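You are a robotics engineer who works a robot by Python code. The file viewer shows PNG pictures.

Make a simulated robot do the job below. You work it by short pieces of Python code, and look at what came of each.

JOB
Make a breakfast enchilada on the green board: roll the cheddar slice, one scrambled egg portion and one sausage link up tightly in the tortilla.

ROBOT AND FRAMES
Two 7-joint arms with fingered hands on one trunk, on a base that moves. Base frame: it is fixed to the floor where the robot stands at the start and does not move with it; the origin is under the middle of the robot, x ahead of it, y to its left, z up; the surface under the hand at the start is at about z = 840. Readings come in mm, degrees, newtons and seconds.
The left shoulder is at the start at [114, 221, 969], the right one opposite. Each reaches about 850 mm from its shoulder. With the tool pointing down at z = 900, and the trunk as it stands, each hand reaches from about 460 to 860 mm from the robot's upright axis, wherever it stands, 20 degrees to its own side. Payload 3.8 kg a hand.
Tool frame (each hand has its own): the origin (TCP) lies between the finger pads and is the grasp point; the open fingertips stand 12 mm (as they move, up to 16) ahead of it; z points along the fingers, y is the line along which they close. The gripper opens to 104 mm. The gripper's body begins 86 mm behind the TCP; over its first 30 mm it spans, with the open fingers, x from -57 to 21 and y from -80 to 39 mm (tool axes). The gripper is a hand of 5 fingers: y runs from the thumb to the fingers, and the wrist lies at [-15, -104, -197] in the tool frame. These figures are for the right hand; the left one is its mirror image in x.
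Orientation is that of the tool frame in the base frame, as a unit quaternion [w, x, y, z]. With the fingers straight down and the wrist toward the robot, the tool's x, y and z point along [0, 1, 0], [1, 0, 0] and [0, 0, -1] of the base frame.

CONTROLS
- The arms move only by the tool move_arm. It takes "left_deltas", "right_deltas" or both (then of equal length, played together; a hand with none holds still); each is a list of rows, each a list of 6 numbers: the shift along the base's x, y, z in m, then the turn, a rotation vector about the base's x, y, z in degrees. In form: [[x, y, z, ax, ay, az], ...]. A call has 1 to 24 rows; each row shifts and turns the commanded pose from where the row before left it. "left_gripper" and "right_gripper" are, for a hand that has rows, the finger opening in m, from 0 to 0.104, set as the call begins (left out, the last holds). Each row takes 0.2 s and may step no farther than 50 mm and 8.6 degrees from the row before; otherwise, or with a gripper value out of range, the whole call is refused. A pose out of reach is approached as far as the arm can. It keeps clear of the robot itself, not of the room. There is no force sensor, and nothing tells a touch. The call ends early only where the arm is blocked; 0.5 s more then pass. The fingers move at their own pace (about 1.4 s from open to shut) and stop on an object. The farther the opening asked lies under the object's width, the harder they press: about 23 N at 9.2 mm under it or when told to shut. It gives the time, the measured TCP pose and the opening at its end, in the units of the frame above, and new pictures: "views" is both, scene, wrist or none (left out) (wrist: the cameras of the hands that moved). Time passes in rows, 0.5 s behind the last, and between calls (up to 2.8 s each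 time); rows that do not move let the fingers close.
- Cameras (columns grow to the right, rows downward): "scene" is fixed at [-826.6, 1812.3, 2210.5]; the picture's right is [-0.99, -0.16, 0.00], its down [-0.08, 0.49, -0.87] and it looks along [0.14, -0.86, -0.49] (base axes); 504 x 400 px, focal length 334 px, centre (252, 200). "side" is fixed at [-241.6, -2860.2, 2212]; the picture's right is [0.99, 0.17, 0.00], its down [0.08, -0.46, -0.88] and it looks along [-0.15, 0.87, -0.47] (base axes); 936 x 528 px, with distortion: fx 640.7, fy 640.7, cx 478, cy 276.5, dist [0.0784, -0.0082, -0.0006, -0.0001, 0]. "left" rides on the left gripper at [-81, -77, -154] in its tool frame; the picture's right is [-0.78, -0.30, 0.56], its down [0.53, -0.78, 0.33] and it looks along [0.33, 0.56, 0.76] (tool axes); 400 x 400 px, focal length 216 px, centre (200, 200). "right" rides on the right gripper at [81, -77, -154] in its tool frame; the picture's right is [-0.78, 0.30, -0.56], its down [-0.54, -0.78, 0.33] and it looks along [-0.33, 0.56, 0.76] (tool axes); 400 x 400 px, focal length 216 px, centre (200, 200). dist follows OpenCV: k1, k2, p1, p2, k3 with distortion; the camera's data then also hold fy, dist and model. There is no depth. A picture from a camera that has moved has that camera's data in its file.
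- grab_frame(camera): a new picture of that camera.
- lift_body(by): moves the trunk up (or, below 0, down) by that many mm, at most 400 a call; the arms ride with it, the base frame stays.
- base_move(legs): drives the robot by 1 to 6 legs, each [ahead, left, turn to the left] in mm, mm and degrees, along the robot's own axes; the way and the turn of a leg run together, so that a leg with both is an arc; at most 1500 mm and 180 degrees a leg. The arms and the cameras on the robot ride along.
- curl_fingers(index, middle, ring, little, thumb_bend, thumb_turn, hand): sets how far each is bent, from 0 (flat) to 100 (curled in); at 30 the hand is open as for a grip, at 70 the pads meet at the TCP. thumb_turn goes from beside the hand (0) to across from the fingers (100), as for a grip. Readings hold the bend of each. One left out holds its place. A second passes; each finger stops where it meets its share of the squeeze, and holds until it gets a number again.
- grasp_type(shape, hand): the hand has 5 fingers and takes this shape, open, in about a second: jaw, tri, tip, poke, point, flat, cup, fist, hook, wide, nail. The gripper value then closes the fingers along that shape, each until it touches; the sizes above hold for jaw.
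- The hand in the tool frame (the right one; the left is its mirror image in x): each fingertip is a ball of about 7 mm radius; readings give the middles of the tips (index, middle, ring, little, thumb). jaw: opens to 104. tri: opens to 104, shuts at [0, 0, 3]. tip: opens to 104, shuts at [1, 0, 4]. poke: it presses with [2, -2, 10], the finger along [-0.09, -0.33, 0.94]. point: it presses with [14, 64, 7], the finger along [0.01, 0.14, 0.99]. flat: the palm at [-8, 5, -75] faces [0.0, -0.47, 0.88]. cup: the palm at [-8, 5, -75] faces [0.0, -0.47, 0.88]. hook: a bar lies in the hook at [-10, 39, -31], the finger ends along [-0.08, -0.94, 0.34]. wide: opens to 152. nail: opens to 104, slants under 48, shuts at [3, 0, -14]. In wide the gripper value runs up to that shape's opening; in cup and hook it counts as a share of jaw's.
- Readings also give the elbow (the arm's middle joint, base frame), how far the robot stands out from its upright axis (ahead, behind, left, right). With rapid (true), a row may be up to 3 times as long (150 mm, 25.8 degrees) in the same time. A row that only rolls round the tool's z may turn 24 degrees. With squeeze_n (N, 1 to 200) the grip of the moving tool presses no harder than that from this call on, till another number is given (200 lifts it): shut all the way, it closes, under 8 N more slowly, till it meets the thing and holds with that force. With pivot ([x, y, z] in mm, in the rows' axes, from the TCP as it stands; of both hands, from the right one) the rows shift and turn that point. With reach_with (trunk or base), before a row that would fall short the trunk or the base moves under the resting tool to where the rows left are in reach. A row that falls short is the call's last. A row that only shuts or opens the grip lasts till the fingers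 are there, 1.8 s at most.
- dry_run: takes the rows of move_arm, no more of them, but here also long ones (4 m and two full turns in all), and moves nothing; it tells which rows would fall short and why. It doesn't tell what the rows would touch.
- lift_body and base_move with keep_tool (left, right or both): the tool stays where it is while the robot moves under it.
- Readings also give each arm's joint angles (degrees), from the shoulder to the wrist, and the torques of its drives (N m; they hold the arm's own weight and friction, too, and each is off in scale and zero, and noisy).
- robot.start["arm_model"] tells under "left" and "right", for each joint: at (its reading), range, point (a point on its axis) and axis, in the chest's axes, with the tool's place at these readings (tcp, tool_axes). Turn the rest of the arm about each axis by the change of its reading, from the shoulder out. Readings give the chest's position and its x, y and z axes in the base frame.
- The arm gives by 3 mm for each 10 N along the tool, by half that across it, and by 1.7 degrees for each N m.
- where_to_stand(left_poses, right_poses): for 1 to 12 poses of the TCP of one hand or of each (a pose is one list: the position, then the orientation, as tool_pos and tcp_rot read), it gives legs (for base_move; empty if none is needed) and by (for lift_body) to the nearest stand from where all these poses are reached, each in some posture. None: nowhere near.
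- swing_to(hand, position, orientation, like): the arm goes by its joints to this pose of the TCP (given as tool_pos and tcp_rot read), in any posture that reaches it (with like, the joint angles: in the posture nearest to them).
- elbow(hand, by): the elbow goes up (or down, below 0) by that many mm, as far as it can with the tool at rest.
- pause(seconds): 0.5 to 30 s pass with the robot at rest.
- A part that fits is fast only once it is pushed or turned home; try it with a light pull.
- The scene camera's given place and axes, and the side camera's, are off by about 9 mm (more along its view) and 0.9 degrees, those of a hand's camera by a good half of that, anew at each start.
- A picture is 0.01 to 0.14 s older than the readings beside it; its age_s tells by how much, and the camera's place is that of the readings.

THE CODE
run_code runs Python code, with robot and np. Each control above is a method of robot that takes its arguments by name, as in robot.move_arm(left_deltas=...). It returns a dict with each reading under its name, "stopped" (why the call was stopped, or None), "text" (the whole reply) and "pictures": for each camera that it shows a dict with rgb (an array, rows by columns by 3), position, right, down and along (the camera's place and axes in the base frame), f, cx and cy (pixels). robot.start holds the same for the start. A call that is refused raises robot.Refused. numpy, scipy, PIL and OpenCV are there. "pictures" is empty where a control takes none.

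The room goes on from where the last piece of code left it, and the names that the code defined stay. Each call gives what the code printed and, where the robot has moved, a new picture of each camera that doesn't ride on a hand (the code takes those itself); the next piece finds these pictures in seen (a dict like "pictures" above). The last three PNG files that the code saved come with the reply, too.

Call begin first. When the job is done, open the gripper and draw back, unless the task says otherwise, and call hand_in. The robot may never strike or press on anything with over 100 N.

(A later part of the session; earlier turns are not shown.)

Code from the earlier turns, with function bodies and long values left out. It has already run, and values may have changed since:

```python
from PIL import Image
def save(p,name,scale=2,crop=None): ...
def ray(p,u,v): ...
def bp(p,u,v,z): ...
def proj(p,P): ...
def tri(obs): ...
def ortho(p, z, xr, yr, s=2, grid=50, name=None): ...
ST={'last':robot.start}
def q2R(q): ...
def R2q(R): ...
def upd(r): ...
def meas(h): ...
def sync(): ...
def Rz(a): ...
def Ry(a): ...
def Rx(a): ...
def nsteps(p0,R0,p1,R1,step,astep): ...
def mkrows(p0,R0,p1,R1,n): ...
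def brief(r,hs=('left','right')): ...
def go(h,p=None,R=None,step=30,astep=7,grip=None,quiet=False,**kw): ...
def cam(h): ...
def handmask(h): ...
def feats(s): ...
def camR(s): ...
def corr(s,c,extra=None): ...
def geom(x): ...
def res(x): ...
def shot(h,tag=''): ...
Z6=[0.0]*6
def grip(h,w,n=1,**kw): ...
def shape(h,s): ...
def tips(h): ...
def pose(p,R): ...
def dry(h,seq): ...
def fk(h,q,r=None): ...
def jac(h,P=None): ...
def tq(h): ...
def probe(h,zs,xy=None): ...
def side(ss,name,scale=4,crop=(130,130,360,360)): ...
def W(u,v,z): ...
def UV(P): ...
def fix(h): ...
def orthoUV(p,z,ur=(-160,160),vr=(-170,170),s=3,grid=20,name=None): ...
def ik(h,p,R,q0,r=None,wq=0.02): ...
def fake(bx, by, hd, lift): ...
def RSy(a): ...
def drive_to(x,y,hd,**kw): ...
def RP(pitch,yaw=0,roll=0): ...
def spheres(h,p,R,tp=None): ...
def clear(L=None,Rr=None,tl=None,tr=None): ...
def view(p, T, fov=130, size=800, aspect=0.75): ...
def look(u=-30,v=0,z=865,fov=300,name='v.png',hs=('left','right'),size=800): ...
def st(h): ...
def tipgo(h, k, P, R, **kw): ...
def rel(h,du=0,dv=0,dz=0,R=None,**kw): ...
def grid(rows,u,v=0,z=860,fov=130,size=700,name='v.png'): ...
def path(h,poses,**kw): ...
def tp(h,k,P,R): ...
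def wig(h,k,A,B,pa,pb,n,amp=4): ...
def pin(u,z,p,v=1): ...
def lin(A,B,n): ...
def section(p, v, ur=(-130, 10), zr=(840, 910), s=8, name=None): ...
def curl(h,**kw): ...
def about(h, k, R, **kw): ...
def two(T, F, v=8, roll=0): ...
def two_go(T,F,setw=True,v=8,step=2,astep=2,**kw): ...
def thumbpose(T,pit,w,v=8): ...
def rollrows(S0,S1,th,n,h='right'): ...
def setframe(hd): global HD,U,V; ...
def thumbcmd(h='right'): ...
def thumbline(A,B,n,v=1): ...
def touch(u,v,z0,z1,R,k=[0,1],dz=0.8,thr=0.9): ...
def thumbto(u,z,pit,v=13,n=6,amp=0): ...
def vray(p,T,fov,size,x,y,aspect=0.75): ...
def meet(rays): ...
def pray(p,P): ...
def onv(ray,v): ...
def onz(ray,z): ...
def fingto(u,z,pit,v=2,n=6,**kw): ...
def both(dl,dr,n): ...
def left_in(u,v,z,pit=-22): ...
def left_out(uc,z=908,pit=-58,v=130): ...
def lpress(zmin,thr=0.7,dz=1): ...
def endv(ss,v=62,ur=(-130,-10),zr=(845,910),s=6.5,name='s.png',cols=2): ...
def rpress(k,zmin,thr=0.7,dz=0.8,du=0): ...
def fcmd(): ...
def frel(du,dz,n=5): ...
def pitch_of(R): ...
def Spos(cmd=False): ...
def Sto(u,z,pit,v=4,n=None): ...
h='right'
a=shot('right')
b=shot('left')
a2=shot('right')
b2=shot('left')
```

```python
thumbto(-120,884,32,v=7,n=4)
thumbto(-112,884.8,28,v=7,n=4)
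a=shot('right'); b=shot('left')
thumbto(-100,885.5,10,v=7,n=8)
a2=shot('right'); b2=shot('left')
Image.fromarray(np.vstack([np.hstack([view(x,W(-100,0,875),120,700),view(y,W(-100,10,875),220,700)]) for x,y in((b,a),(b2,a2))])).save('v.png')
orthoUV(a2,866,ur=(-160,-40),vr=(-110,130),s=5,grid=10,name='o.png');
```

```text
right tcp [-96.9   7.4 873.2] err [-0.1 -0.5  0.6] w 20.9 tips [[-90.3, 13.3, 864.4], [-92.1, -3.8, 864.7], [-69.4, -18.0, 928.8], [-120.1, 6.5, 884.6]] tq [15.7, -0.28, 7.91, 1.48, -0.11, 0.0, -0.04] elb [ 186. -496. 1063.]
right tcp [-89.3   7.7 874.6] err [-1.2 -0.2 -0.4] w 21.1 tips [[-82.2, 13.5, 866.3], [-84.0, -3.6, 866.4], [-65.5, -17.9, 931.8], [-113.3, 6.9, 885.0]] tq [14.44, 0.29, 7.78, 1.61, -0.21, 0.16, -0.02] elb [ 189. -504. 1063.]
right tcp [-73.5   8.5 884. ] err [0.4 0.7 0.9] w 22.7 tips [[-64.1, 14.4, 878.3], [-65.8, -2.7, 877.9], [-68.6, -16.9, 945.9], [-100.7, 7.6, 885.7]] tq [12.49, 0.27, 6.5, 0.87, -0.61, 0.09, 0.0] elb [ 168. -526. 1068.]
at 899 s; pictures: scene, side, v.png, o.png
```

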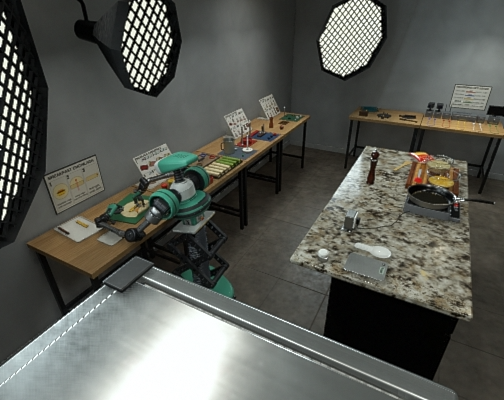

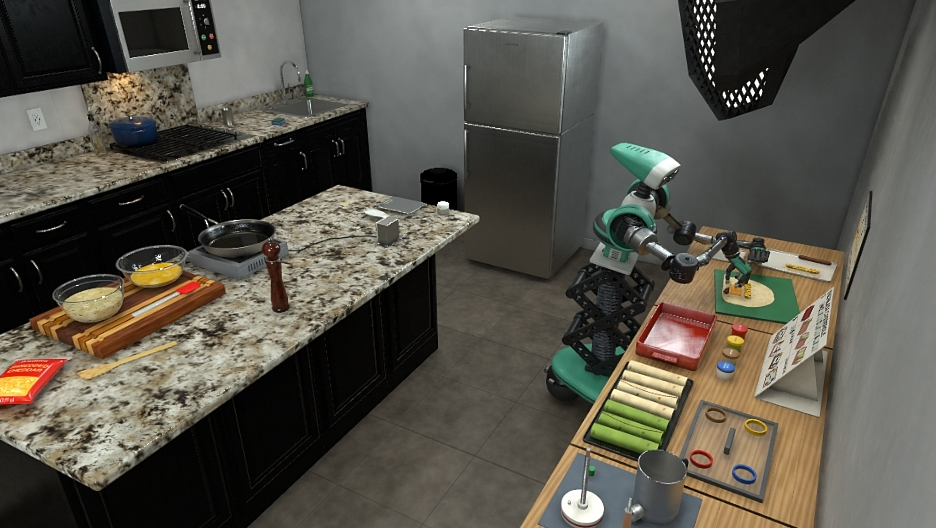

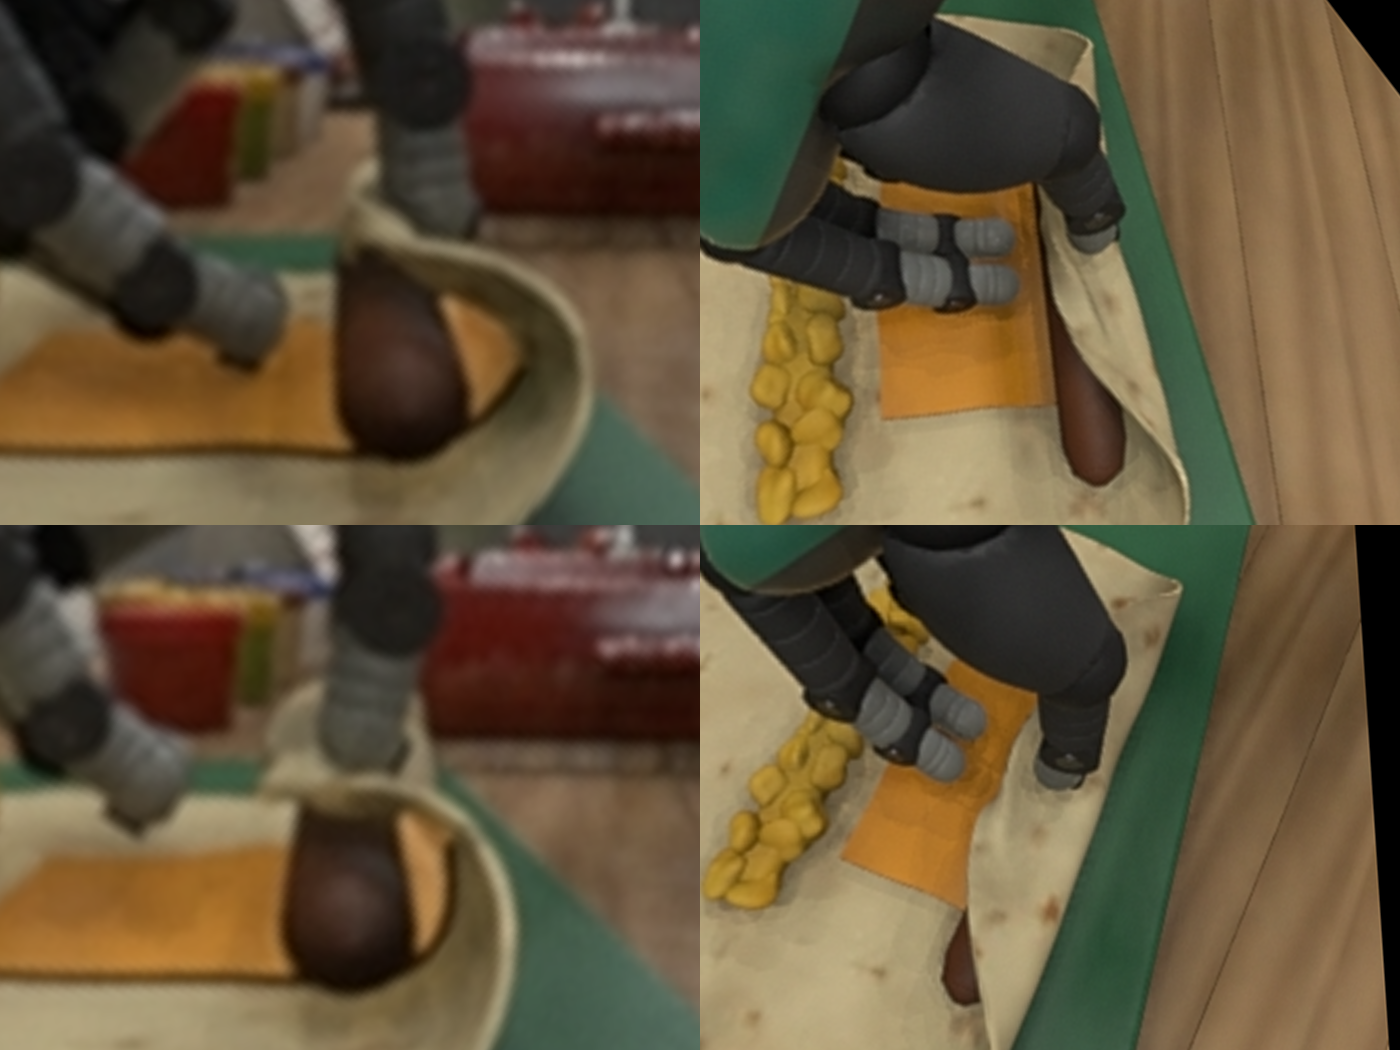

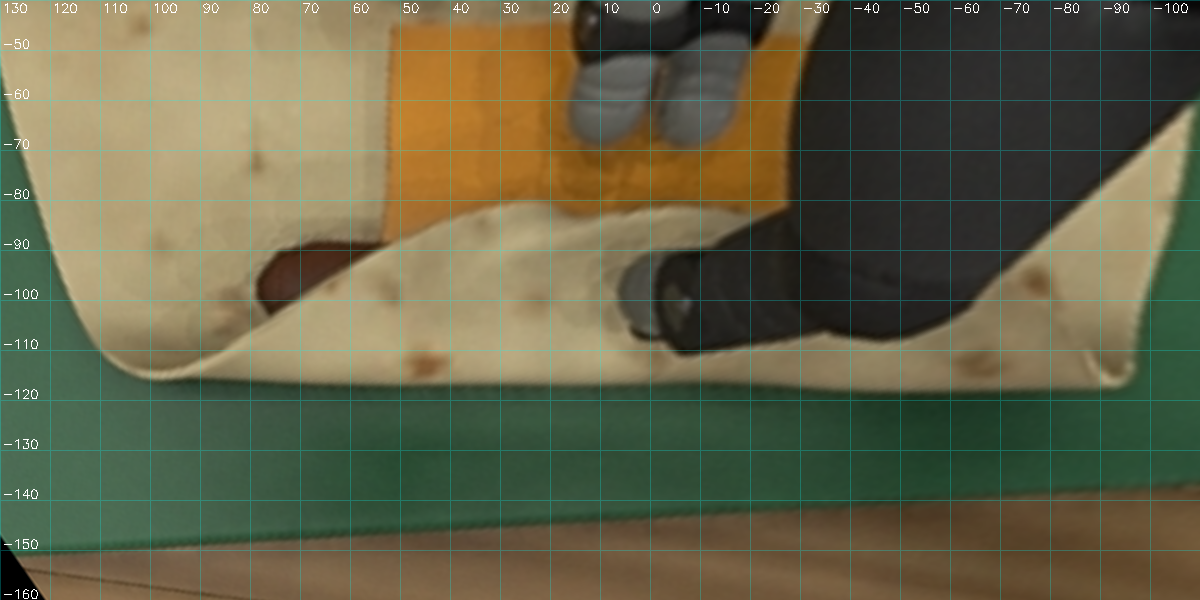

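```python
thumbto(-92,885.5,-10,v=7,n=7)
thumbto(-85,884.7,-26,v=7,n=6)
a2=shot('right'); b2=shot('left')
Image.fromarray(np.vstack([np.hstack([view(x,W(-90,0,875),120,700),view(y,W(-90,10,875),220,700)]) for x,y in((b2,a2),)])).save('v.png')
endv([b2],v=70,ur=(-130,-30),zr=(845,900),s=9,cols=1)
q=np.array(ST['last']['left_joint angles'])
for p,R in ((W(-20,150,925),RP(-40,-90)),(W(-90,38,900)-RP(-22,-90).apply([-14,64,0]),RP(-22,-90))):
    q,e1,e2=ik('left',p,R,q); print(np.round(q),round(e1,1),round(e2,1),np.round(fk('left',q)[2][3]))
```

```text
right tcp [-64.7   8.1 893.4] err [1.1 0.2 0.1] w 19.3 tips [[-54.0, 13.9, 891.2], [-55.5, -3.2, 890.3], [-81.3, -17.3, 953.2], [-88.4, 6.3, 887.5]] tq [11.49, 0.75, 6.34, 1.59, -0.52, 0.06, 0.0] elb [ 152. -542. 1066.]
right tcp [-65.    9.1 898.8] err [-1.1  0.2  1.8] w 17.9 tips [[-54.1, 14.9, 899.7], [-55.2, -2.2, 898.4], [-97.6, -16.4, 951.7], [-84.2, 6.7, 887.4]] tq [10.09, -0.16, 5.8, 2.22, -0.51, -0.08, -0.04] elb [ 142. -542. 1048.]
[ 48.  32. -24.  79. 113. -78. -71.] 0.0 0.0 [270. 207. 944.]
[ 45.  34. -34.  97.  95. -71. -54.] 0.0 0.0 [260. 216. 938.]
at 903 s; pictures: scene, side, v.png, s.png
```

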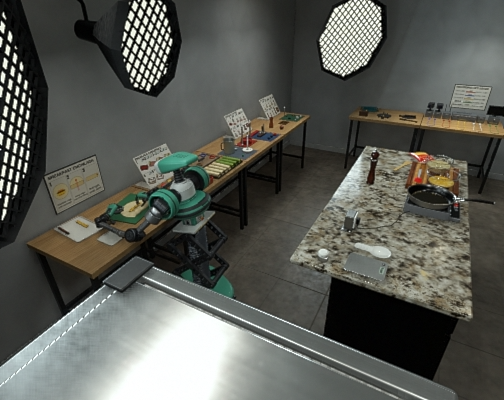

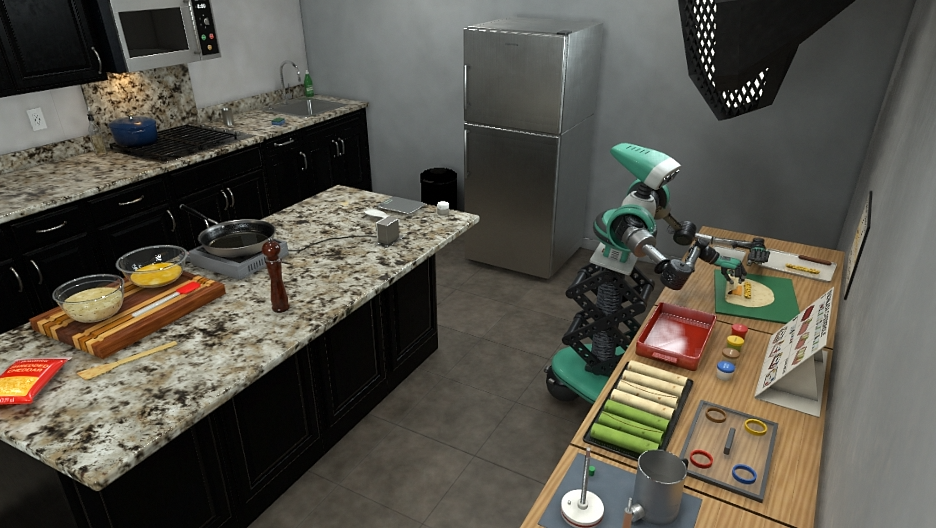

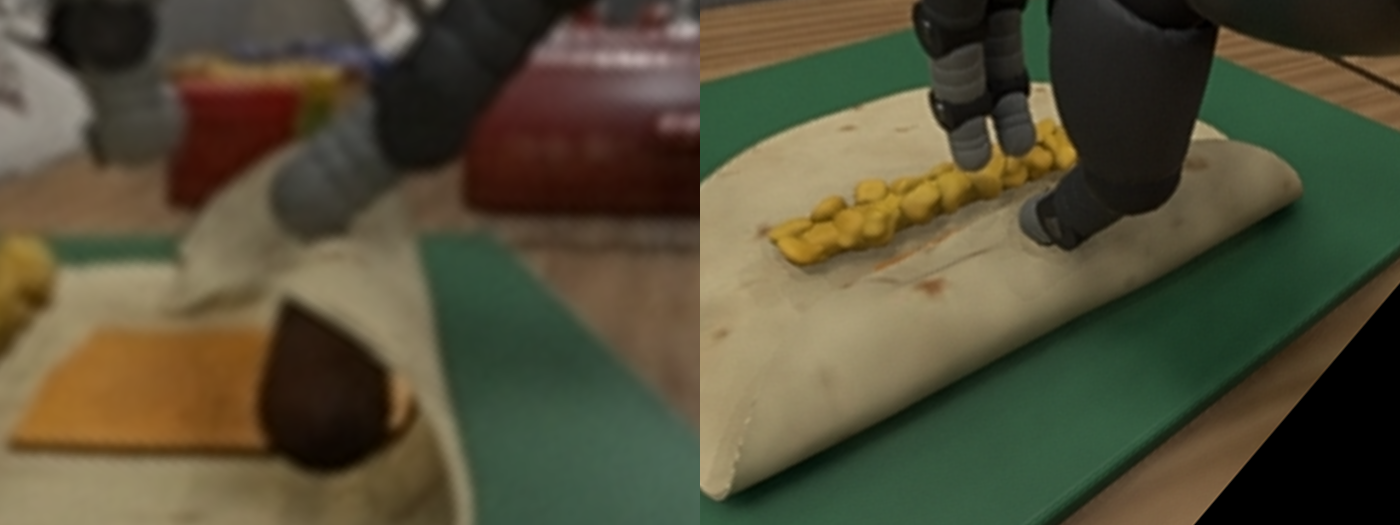

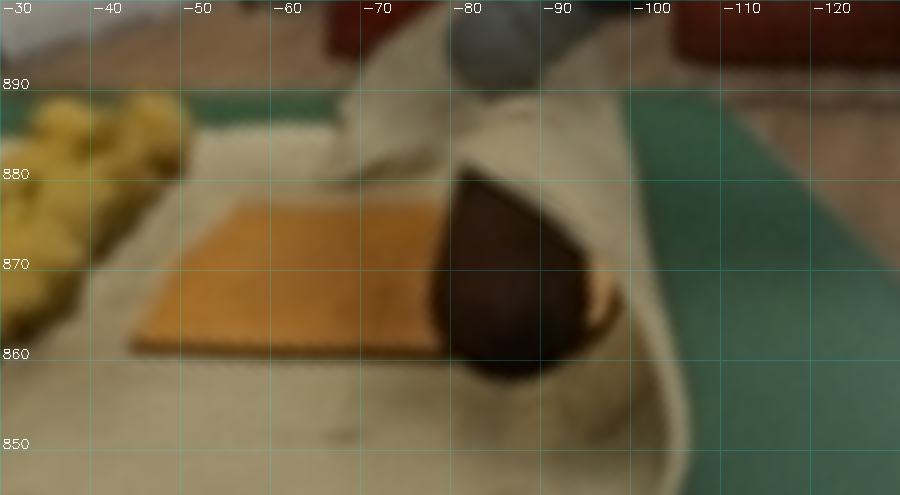

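```python
left_in(-87.5,40,896)
a=shot('right'); b=shot('left')
Image.fromarray(np.hstack([view(b,W(-87,30,875),160,700),view(a,W(-87,25,880),160,700)])).save('v.png'); st(h)
```

```text
left tcp [-72.5  99.  870.8] err [ 1.4  1.9 -2. ] w 0.2 tips [[-86.4, 42.1, 894.4], [-62.2, 127.9, 921.2], [-47.2, 132.7, 925.6], [-90.8, 81.9, 906.5]] tq [12.93, 1.06, 6.01, 3.53, 0.81, 0.51, 0.12] elb [263. 218. 945.]
(12, 0, 33, 886, 875)
right tcp [-65.2   9.1 898.8] err [-1.3  0.2  1.8] w 17.9 tips [[-54.4, 15.0, 899.7], [-55.4, -2.1, 898.4], [-97.8, -16.3, 951.7], [-84.5, 6.7, 887.4]] tq [10.3, 0.17, 6.04, 1.92, -0.45, 0.03, 0.02] elb [ 138. -541. 1048.]
at 910 s; pictures: scene, side, v.png
```

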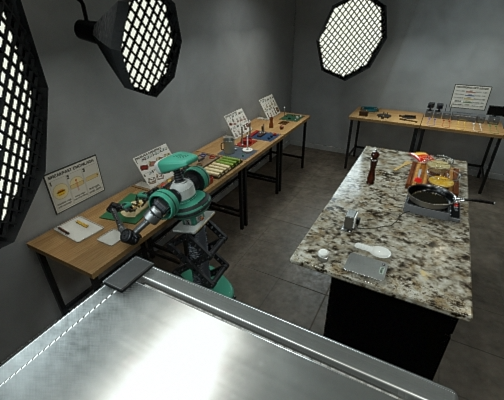

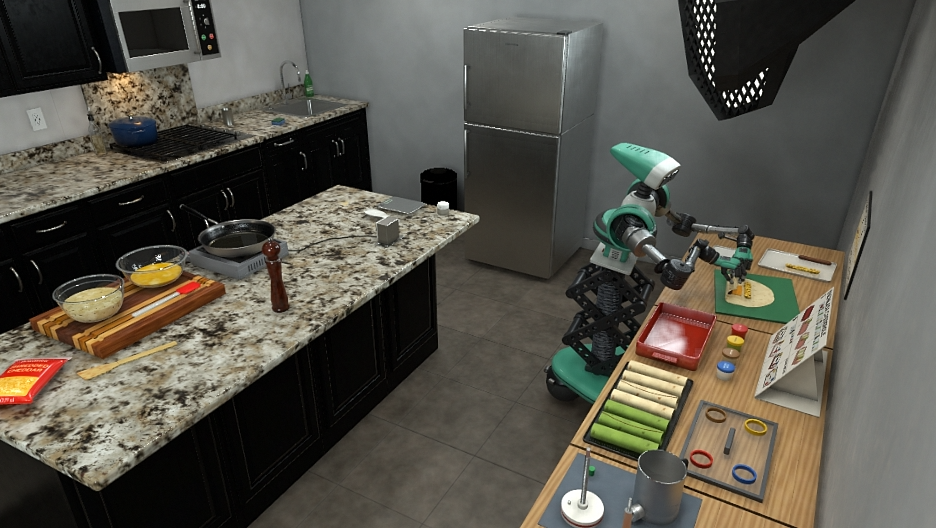

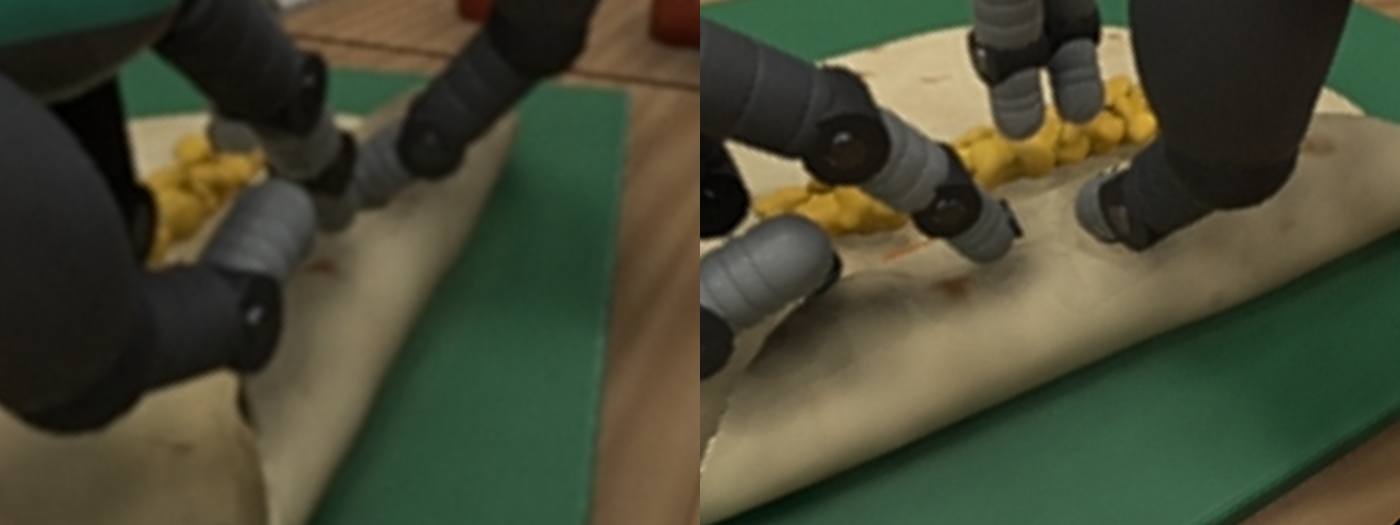

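```python
rel('left',du=-1,dv=-2,dz=-3,step=2,quiet=True)
lpress(882,thr=0.7)
st('left')
frel(0,6,3)
a=shot('right'); b=shot('left')
Image.fromarray(np.hstack([view(b,W(-87,30,875),160,700),view(a,W(-87,25,880),160,700)])).save('v.png'); print(clear())
```

```text
[([-87.4, 39.3, 891.7], -0.03, 1.3), ([-87.3, 39.3, 891.6], 0.24, 2.2), ([-87.1, 39.3, 890.2], -0.0, 1.8), ([-86.5, 38.5, 888.4], -0.18, 1.0), ([-88.7, 37.4, 888.4], 0.28, 1.0), ([-89.0, 39.6, 887.0], 0.15, 0.6), ([-89.3, 37.3, 885.6], 0.64, 0.3), ([-89.3, 37.5, 885.4], 0.92, 1.1)]
left tcp [-74.7  95.9 860.9] err [-1.2 -1.1  1.1] w 0.1 tips [[-89.3, 37.5, 885.4], [-64.3, 124.9, 911.3], [-49.4, 129.7, 915.6], [-92.9, 78.9, 896.6]] tq [10.96, 1.49, 5.42, 3.35, 0.62, 0.19, 0.05] elb [259. 217. 941.]
right tcp [-64.3   7.4 902.5] err [-0.3 -1.5 -0.5] w 19.5 tips [[-53.4, 13.2, 903.4], [-54.5, -3.9, 902.1], [-96.6, -17.9, 955.5], [-85.3, 6.6, 890.2]] tq [11.76, 0.62, 7.5, 2.7, -1.14, -0.01, 0.03] elb [ 137. -542. 1050.]
(10, 0, 32, 873, 880)
at 915 s; pictures: scene, side, v.png
```

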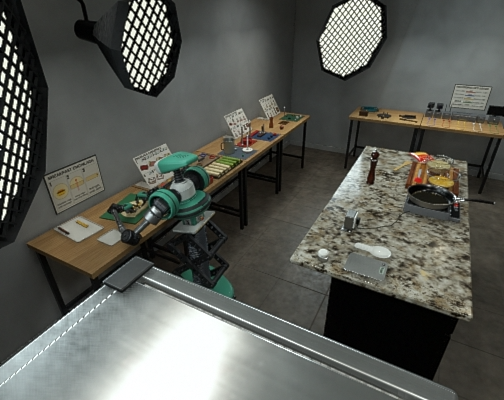

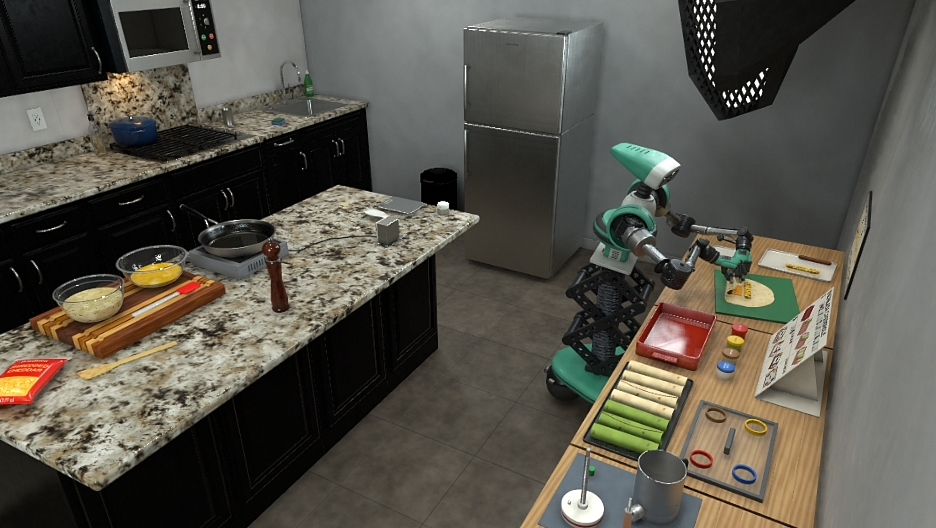

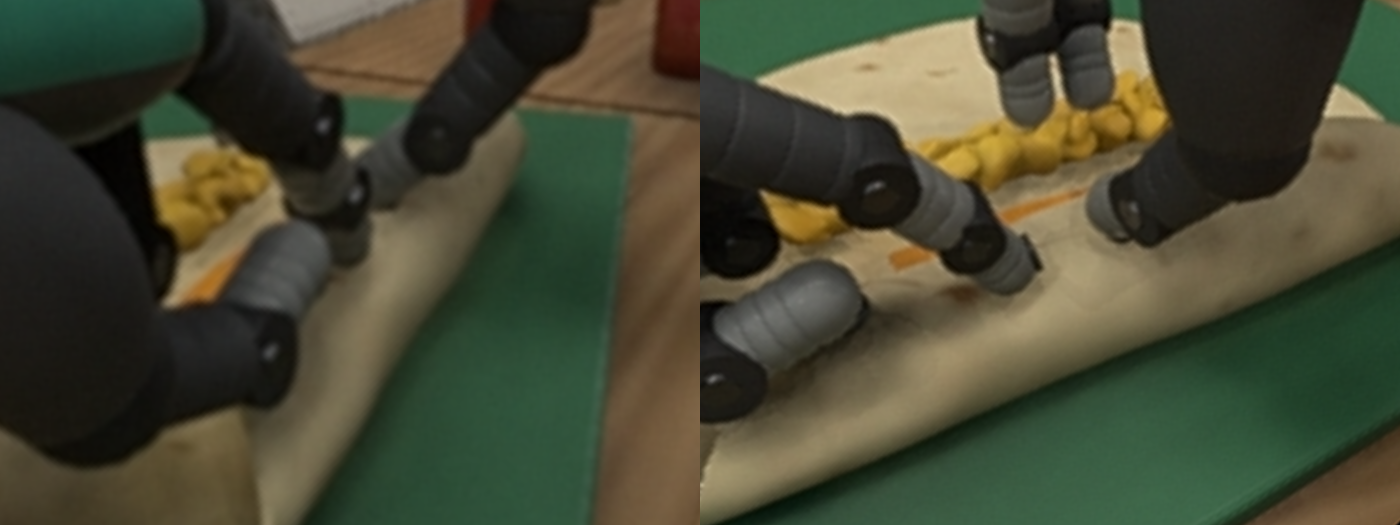

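```python
for pit in (-26,-15,-5,5):
    print(pit,clear(Rr=tp(h,4,W(-98,5,886),RP(pit))))
frel(0,4,2)
curl(h,index=57,middle=57)
thumbto(-99,892,-5,v=5,n=8)
a=shot('right'); b=shot('left')
Image.fromarray(np.hstack([view(b,W(-87,30,875),160,700),view(a,W(-87,25,880),160,700)])).save('v.png'); print(clear())
orthoUV(a,870,ur=(-140,-20),vr=(-110,130),s=5,grid=10,name='o.png');
```

```text
-26 (14, 0, 32, 873, 875)
-15 (14, 0, 32, 873, 875)
-5 (14, 0, 32, 873, 875)
5 (14, 0, 32, 873, 870)
right tcp [-63.5   9.9 905.4] err [ 0.4  1.  -1.6] w 20.3 tips [[-52.6, 15.7, 906.3], [-53.8, -1.4, 905.0], [-95.9, -15.4, 958.4], [-85.2, 9.0, 892.1]] tq [11.47, -0.17, 7.6, 2.24, -1.08, -0.08, 0.08] elb [ 139. -541. 1050.]
right tcp [-73.2   6.2 895.7] err [ 0.8  0.4 -1. ] w 35.0 tips [[-47.8, 12.1, 894.4], [-48.5, -5.2, 893.9], [-84.7, -19.2, 956.7], [-98.2, 5.4, 891.0]] tq [13.31, -0.24, 7.9, 1.48, -0.68, 0.09, -0.03] elb [ 155. -536. 1064.]
(16, 0, 32, 873, 881)
at 919 s; pictures: scene, side, v.png, o.png
```

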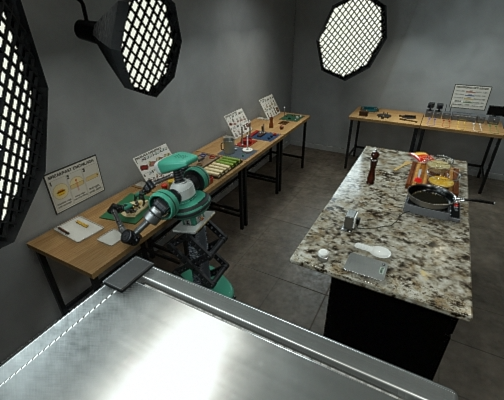

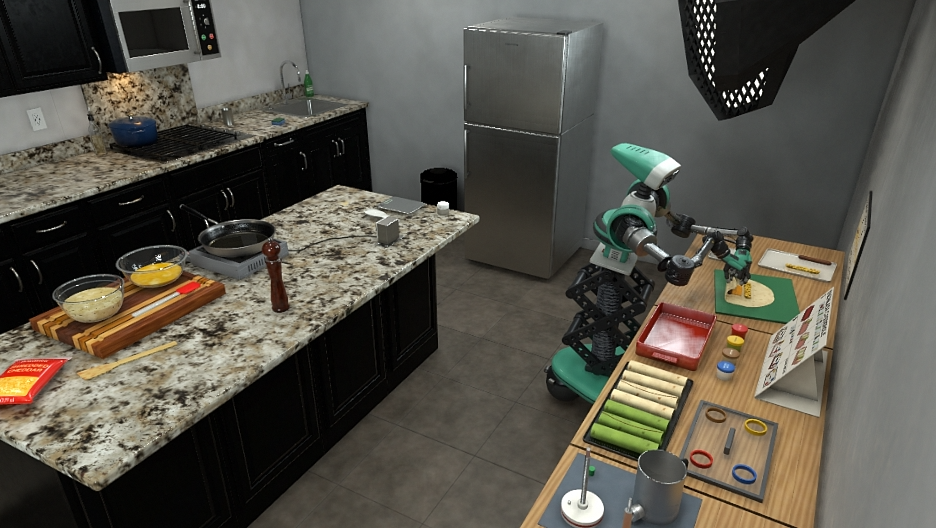

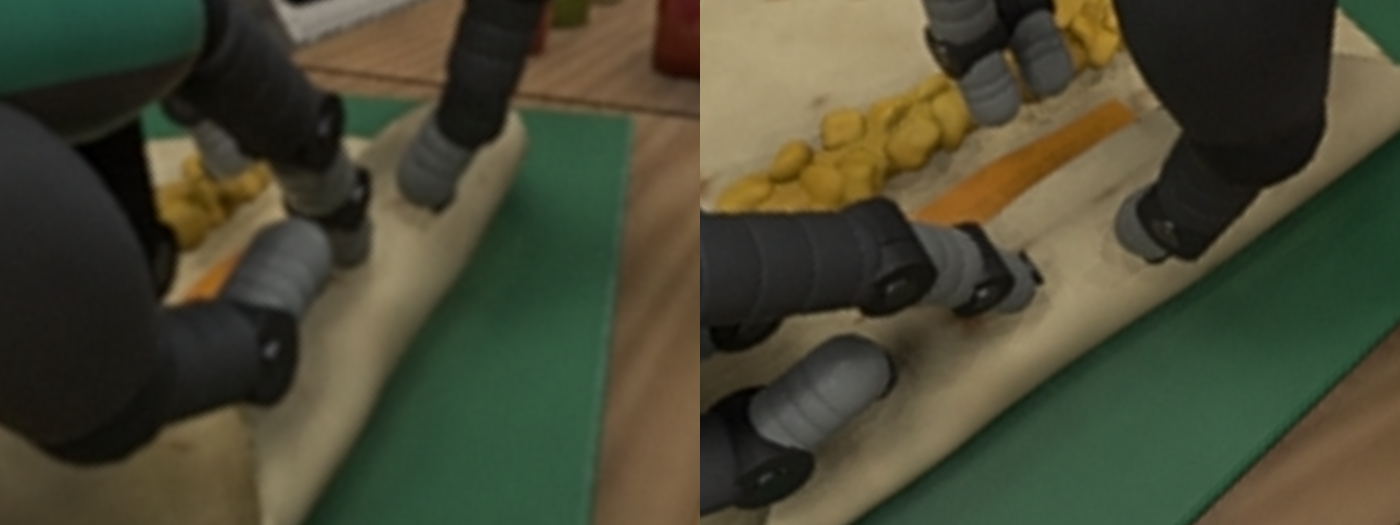

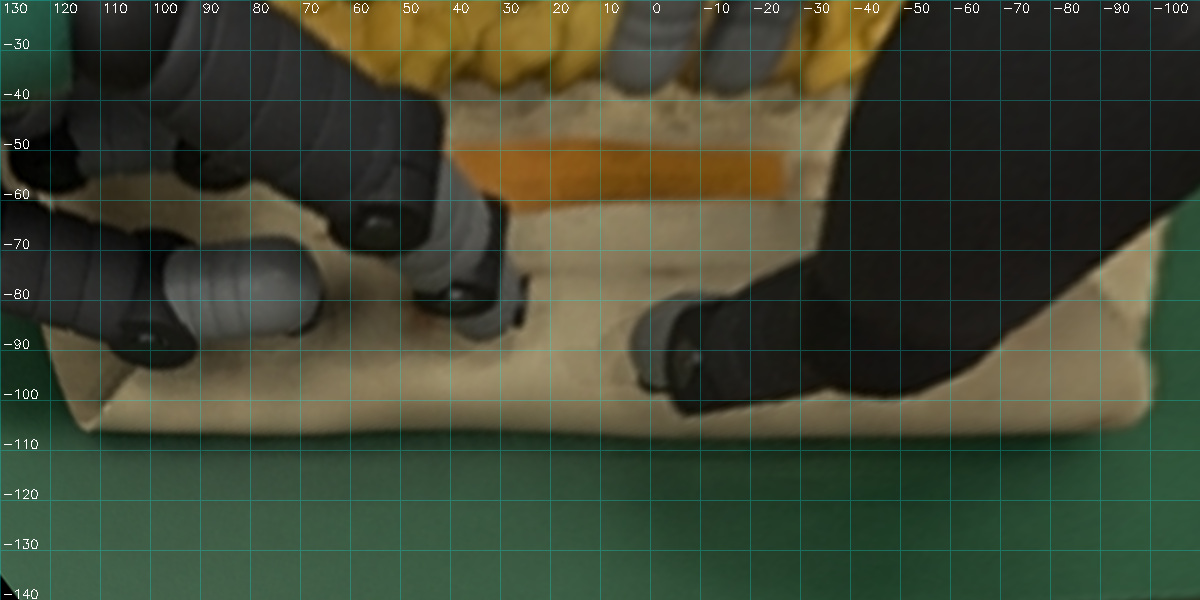

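```python
rel(h,du=1.5,dz=-2,step=2,quiet=True)
rpress(4,882,thr=0.6)
rel('left',dz=10,step=3,quiet=True); st('left'); st(h)
a=shot('right'); b=shot('left')
Image.fromarray(np.hstack([view(b,W(-87,30,875),160,700),view(a,W(-87,25,880),160,700)])).save('v.png')
```

```text
[([-96.9, 890.0], 0.33, 0.8), ([-97.6, 887.9], 0.33, -0.5), ([-98.0, 887.7], 0.39, 0.1), ([-99.2, 886.5], 0.52, -0.3), ([-99.4, 885.5], 0.55, -0.5), ([-99.5, 885.0], 1.13, -0.2)]
left tcp [-73.9  96.2 870.4] err [-0.4 -0.8  0.6] w 96.0 tips [[-88.1, 38.7, 893.2], [-63.5, 125.0, 920.9], [-48.6, 129.7, 925.3], [-92.2, 79.0, 906.0]] tq [12.52, 1.2, 5.71, 3.55, 0.78, 0.43, 0.16] elb [263. 216. 941.]
right tcp [-74.7   5.5 887.8] err [-2.2 -0.3 -2.1] w 34.6 tips [[-49.3, 11.4, 886.5], [-50.0, -5.9, 886.0], [-86.2, -19.9, 948.8], [-98.3, 4.8, 884.1]] tq [12.15, 0.31, 7.06, 1.48, -0.66, 0.11, -0.02] elb [ 150. -538. 1064.]
at 925 s; pictures: scene, side, v.png
```

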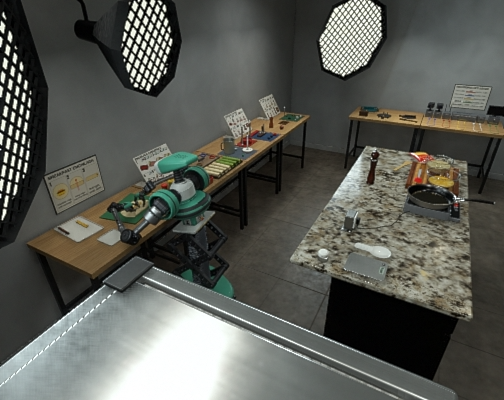

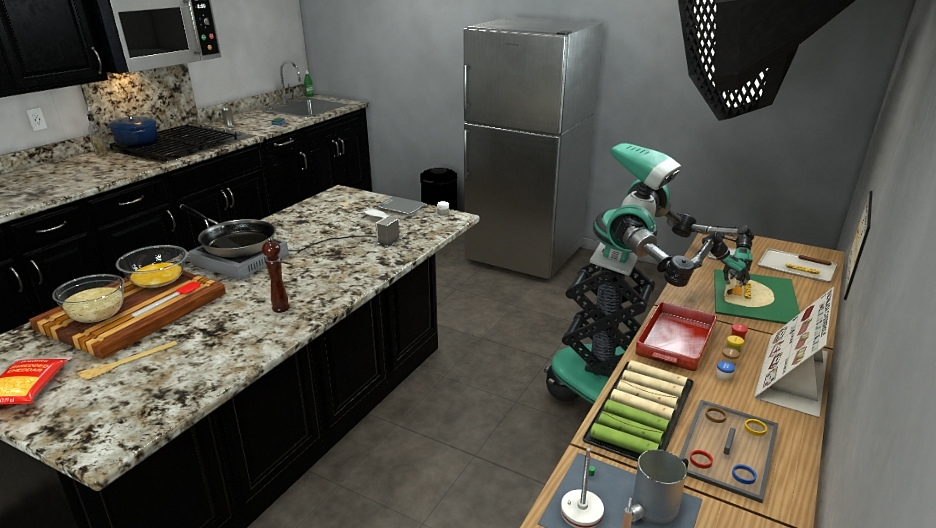

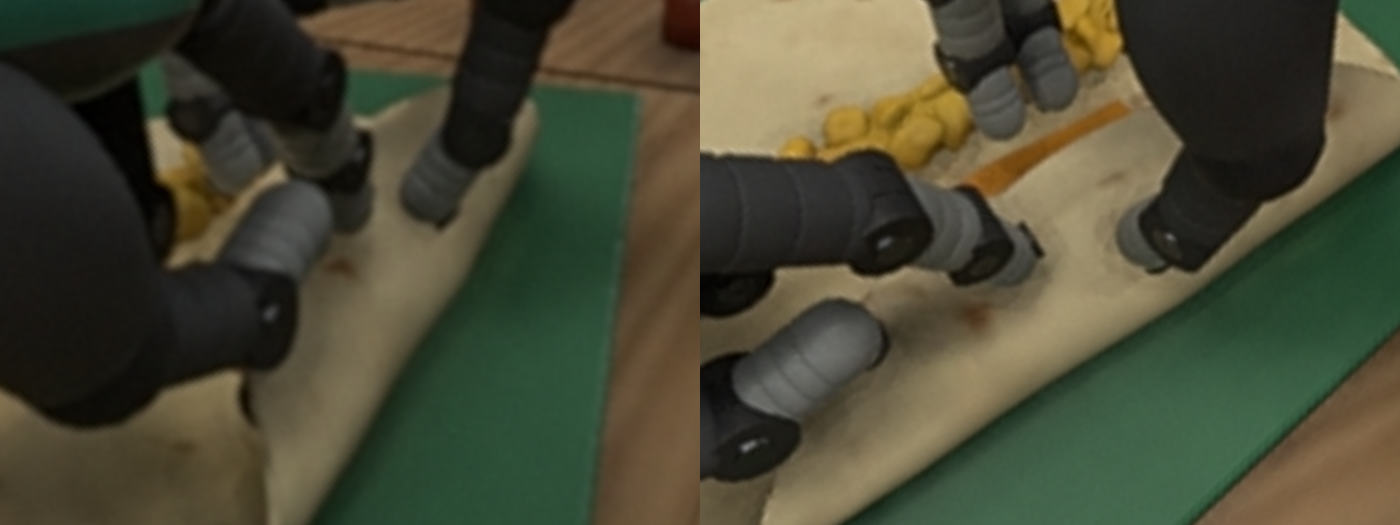

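```python
rel('left',dz=10,step=5,quiet=True)
thumbto(-88,887,-12,v=5,n=5)
thumbto(-77,887.5,-20,v=5,n=5)
left_out(-78)
a=shot('right'); b=shot('left'); st(h)
Image.fromarray(np.hstack([view(b,W(-70,0,875),120,700),view(a,W(-75,10,880),220,700)])).save('v.png')
endv([b],v=70,ur=(-110,0),zr=(845,900),s=9,cols=1)
```

```text
right tcp [-66.7   6.3 893.9] err [-1.7  0.6  0.4] w 35.7 tips [[-41.3, 12.2, 895.5], [-41.9, -5.1, 895.0], [-85.1, -19.1, 953.2], [-90.9, 4.9, 887.3]] tq [11.41, -0.12, 6.92, 1.03, -0.74, 0.21, -0.04] elb [ 150. -540. 1064.]
right tcp [-54.5   6.2 898.3] err [-0.4 -0.1  0.7] w 33.5 tips [[-29.6, 12.1, 903.5], [-30.1, -5.2, 902.9], [-81.1, -19.2, 954.4], [-75.3, 4.0, 889.6]] tq [11.11, 0.42, 6.39, 1.78, -0.59, 0.19, 0.02] elb [ 147. -541. 1058.]
left tcp [  5.2 130.4 907.3] err [-0.8  0.4 -0.7] w 96.1 tips [[-1.0, 182.1, 933.1], [15.7, 183.1, 932.1], [30.0, 189.5, 932.3], [-14.6, 138.0, 933.6]] tq [13.83, 1.7, 3.56, 5.58, 1.13, 0.04, 0.16] elb [274. 154. 925.]
(102, 32, 4, 874, 878)
right tcp [-54.9   6.3 898.3] err [-0.9  0.   0.7] w 33.5 tips [[-30.0, 12.2, 903.5], [-30.5, -5.1, 903.0], [-81.6, -18.9, 954.4], [-75.7, 4.2, 889.6]] tq [11.22, -0.06, 6.43, 1.7, -0.73, 0.15, 0.04] elb [ 147. -541. 1058.]
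at 936 s; pictures: scene, side, v.png, s.png
```

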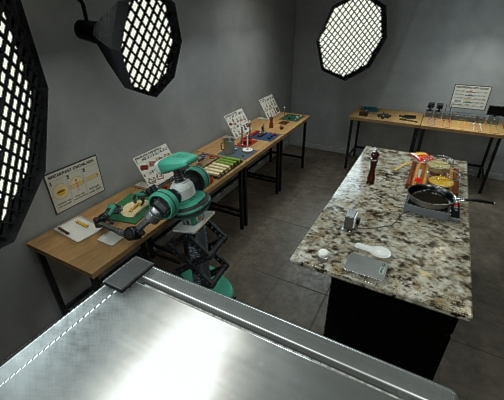

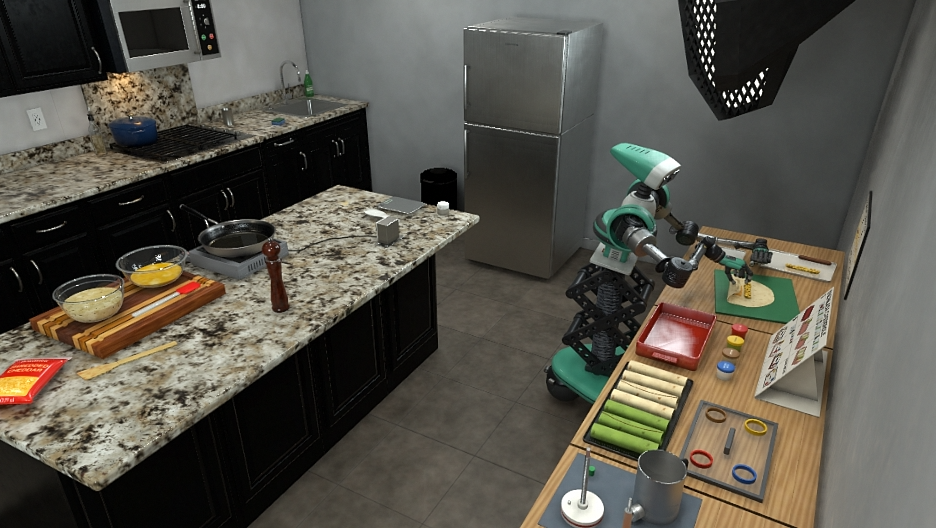

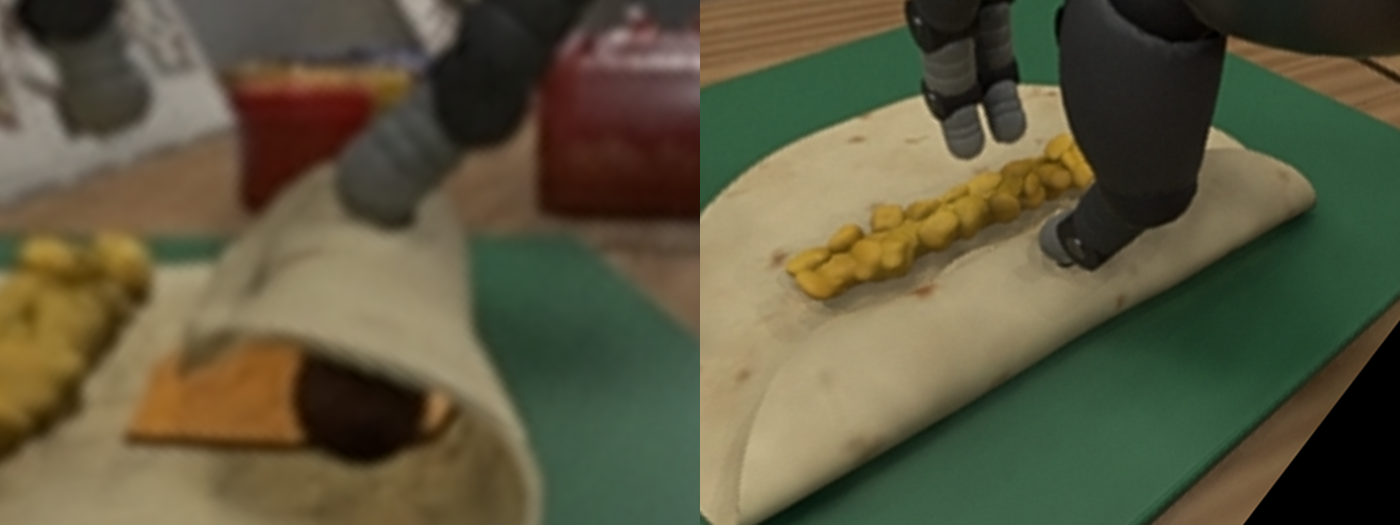

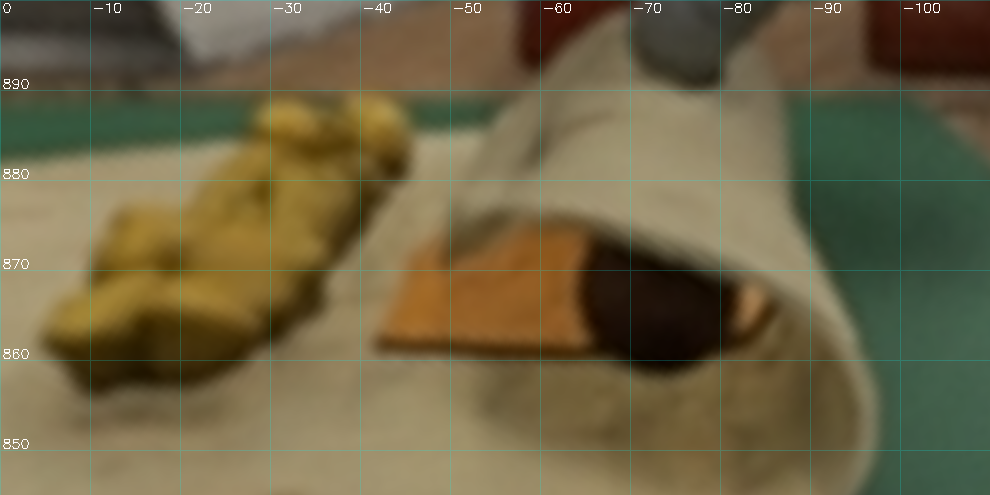

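```python
thumbto(-64,887,-30,v=5,n=6)
b=shot('left')
endv([b],v=70,ur=(-110,0),zr=(845,900),s=9,cols=1)
seq=[(-67,866.5,-12),(-54,888,-5),(-32,905,5),(-12,897,42),(0,890,45),(9,882,42),(12,873,32)]
dry(h,[pin(u,z,p,4) for u,z,p in seq]);
```

```text
right tcp [-45.6   8.2 900.1] err [-0.5  1.1  0.9] w 32.3 tips [[-22.0, 14.2, 909.5], [-22.3, -3.1, 908.9], [-81.5, -17.2, 950.7], [-63.3, 5.9, 886.7]] tq [10.38, -0.69, 5.92, 1.97, -0.46, 0.21, 0.06] elb [ 142. -539. 1050.]
every row is in reach
right fingertips at the last pose, as now bent (base frame): [[536.0, -272.0, 858.0], [533.0, -289.0, 858.0], [539.0, -304.0, 931.0], [539.0, -316.0, 936.0], [497.0, -273.0, 885.0]]
at 938 s; pictures: scene, side, s.png
```

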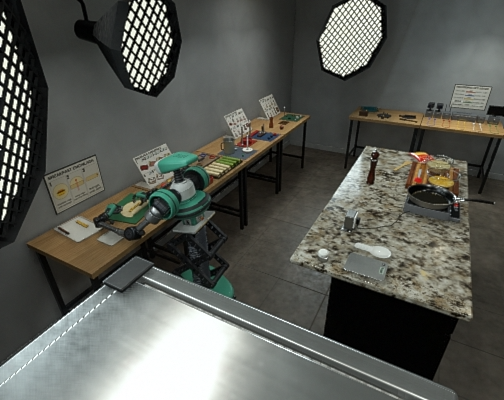

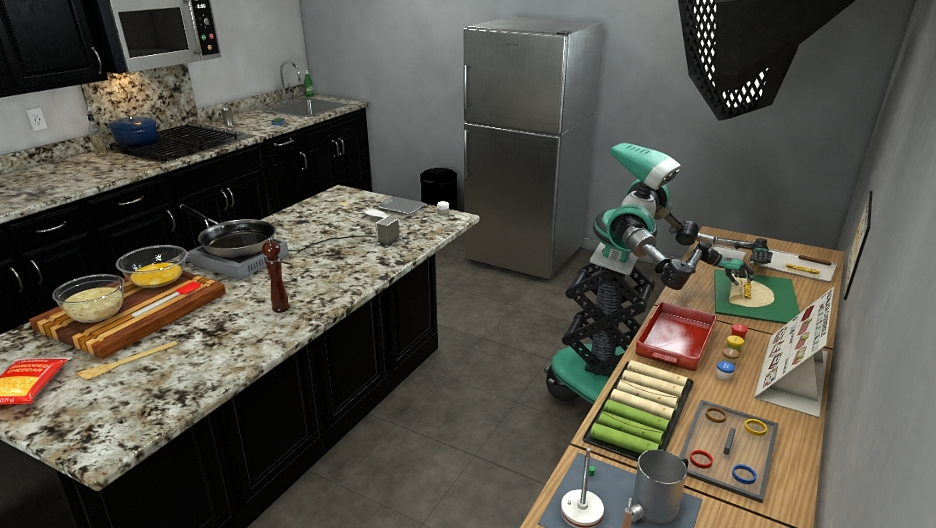

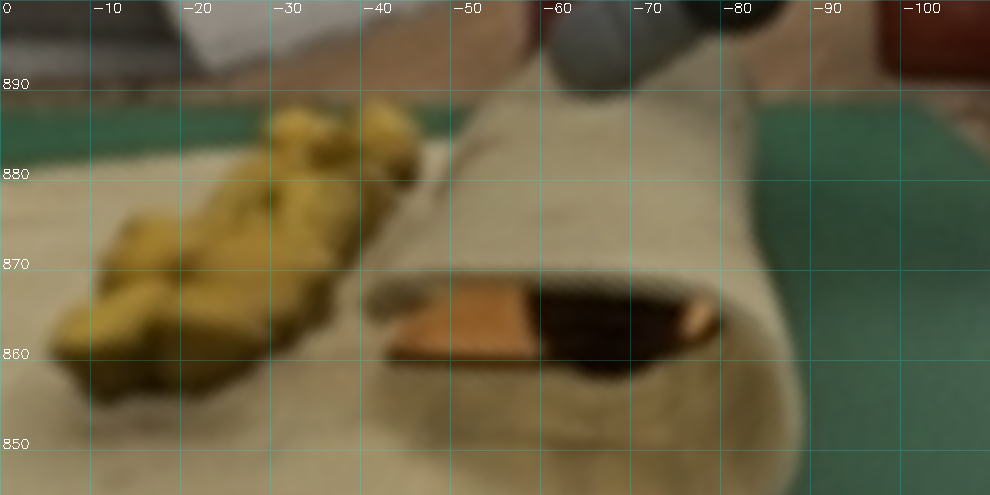

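```python
left_in(-68,41,897)
P=UV(tips('left'))[0]
rel('left',du=-67.5-P[0],dv=41-P[1],dz=892.5-P[2],step=2,quiet=True)
lpress(883,thr=0.7); st('left')
a=shot('right'); b=shot('left')
Image.fromarray(np.hstack([view(b,W(-67,30,875),160,700),view(a,W(-67,25,880),160,700)])).save('v.png'); st(h)
```

```text
left tcp [-53.3  97.7 873.9] err [ 0.6 -1.   0.1] w 96.1 tips [[-67.4, 40.0, 897.1], [-43.5, 124.9, 924.3], [-27.9, 129.8, 927.2], [-71.1, 78.8, 910.6]] tq [12.59, 0.93, 6.08, 3.86, 0.88, 0.48, 0.1] elb [272. 206. 949.]
(15, 0, 33, 887, 875)
[([-67.3, 40.7, 892.7], -0.31, 1.2), ([-66.4, 41.3, 890.7], -0.29, 0.3), ([-67.8, 41.8, 889.8], -0.04, 0.3), ([-68.0, 40.9, 890.0], -0.14, 1.5), ([-67.4, 41.0, 887.8], -0.49, 0.3), ([-66.9, 39.2, 887.8], 0.12, 1.3), ([-66.9, 39.3, 887.8], 0.13, 2.3), ([-66.2, 39.0, 886.7], 0.48, 1.6), ([-67.7, 38.9, 886.5], 0.8, 2.1)]
left tcp [-53.   98.2 862.4] err [ 0.4 -0.5  2.1] w 0.0 tips [[-67.7, 38.9, 886.5], [-42.8, 125.5, 912.6], [-27.2, 130.4, 915.4], [-70.7, 79.5, 899.2]] tq [11.69, 1.72, 5.19, 3.57, 0.5, 0.24, 0.08] elb [270. 206. 944.]
right tcp [-45.7   8.5 899.8] err [-0.6  1.4  0.6] w 32.4 tips [[-22.0, 14.4, 909.2], [-22.4, -2.9, 908.6], [-81.6, -16.9, 950.4], [-63.4, 6.2, 886.4]] tq [10.65, 0.09, 6.03, 2.34, -0.48, 0.16, 0.04] elb [ 142. -538. 1049.]
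at 951 s; pictures: scene, side, v.png
```

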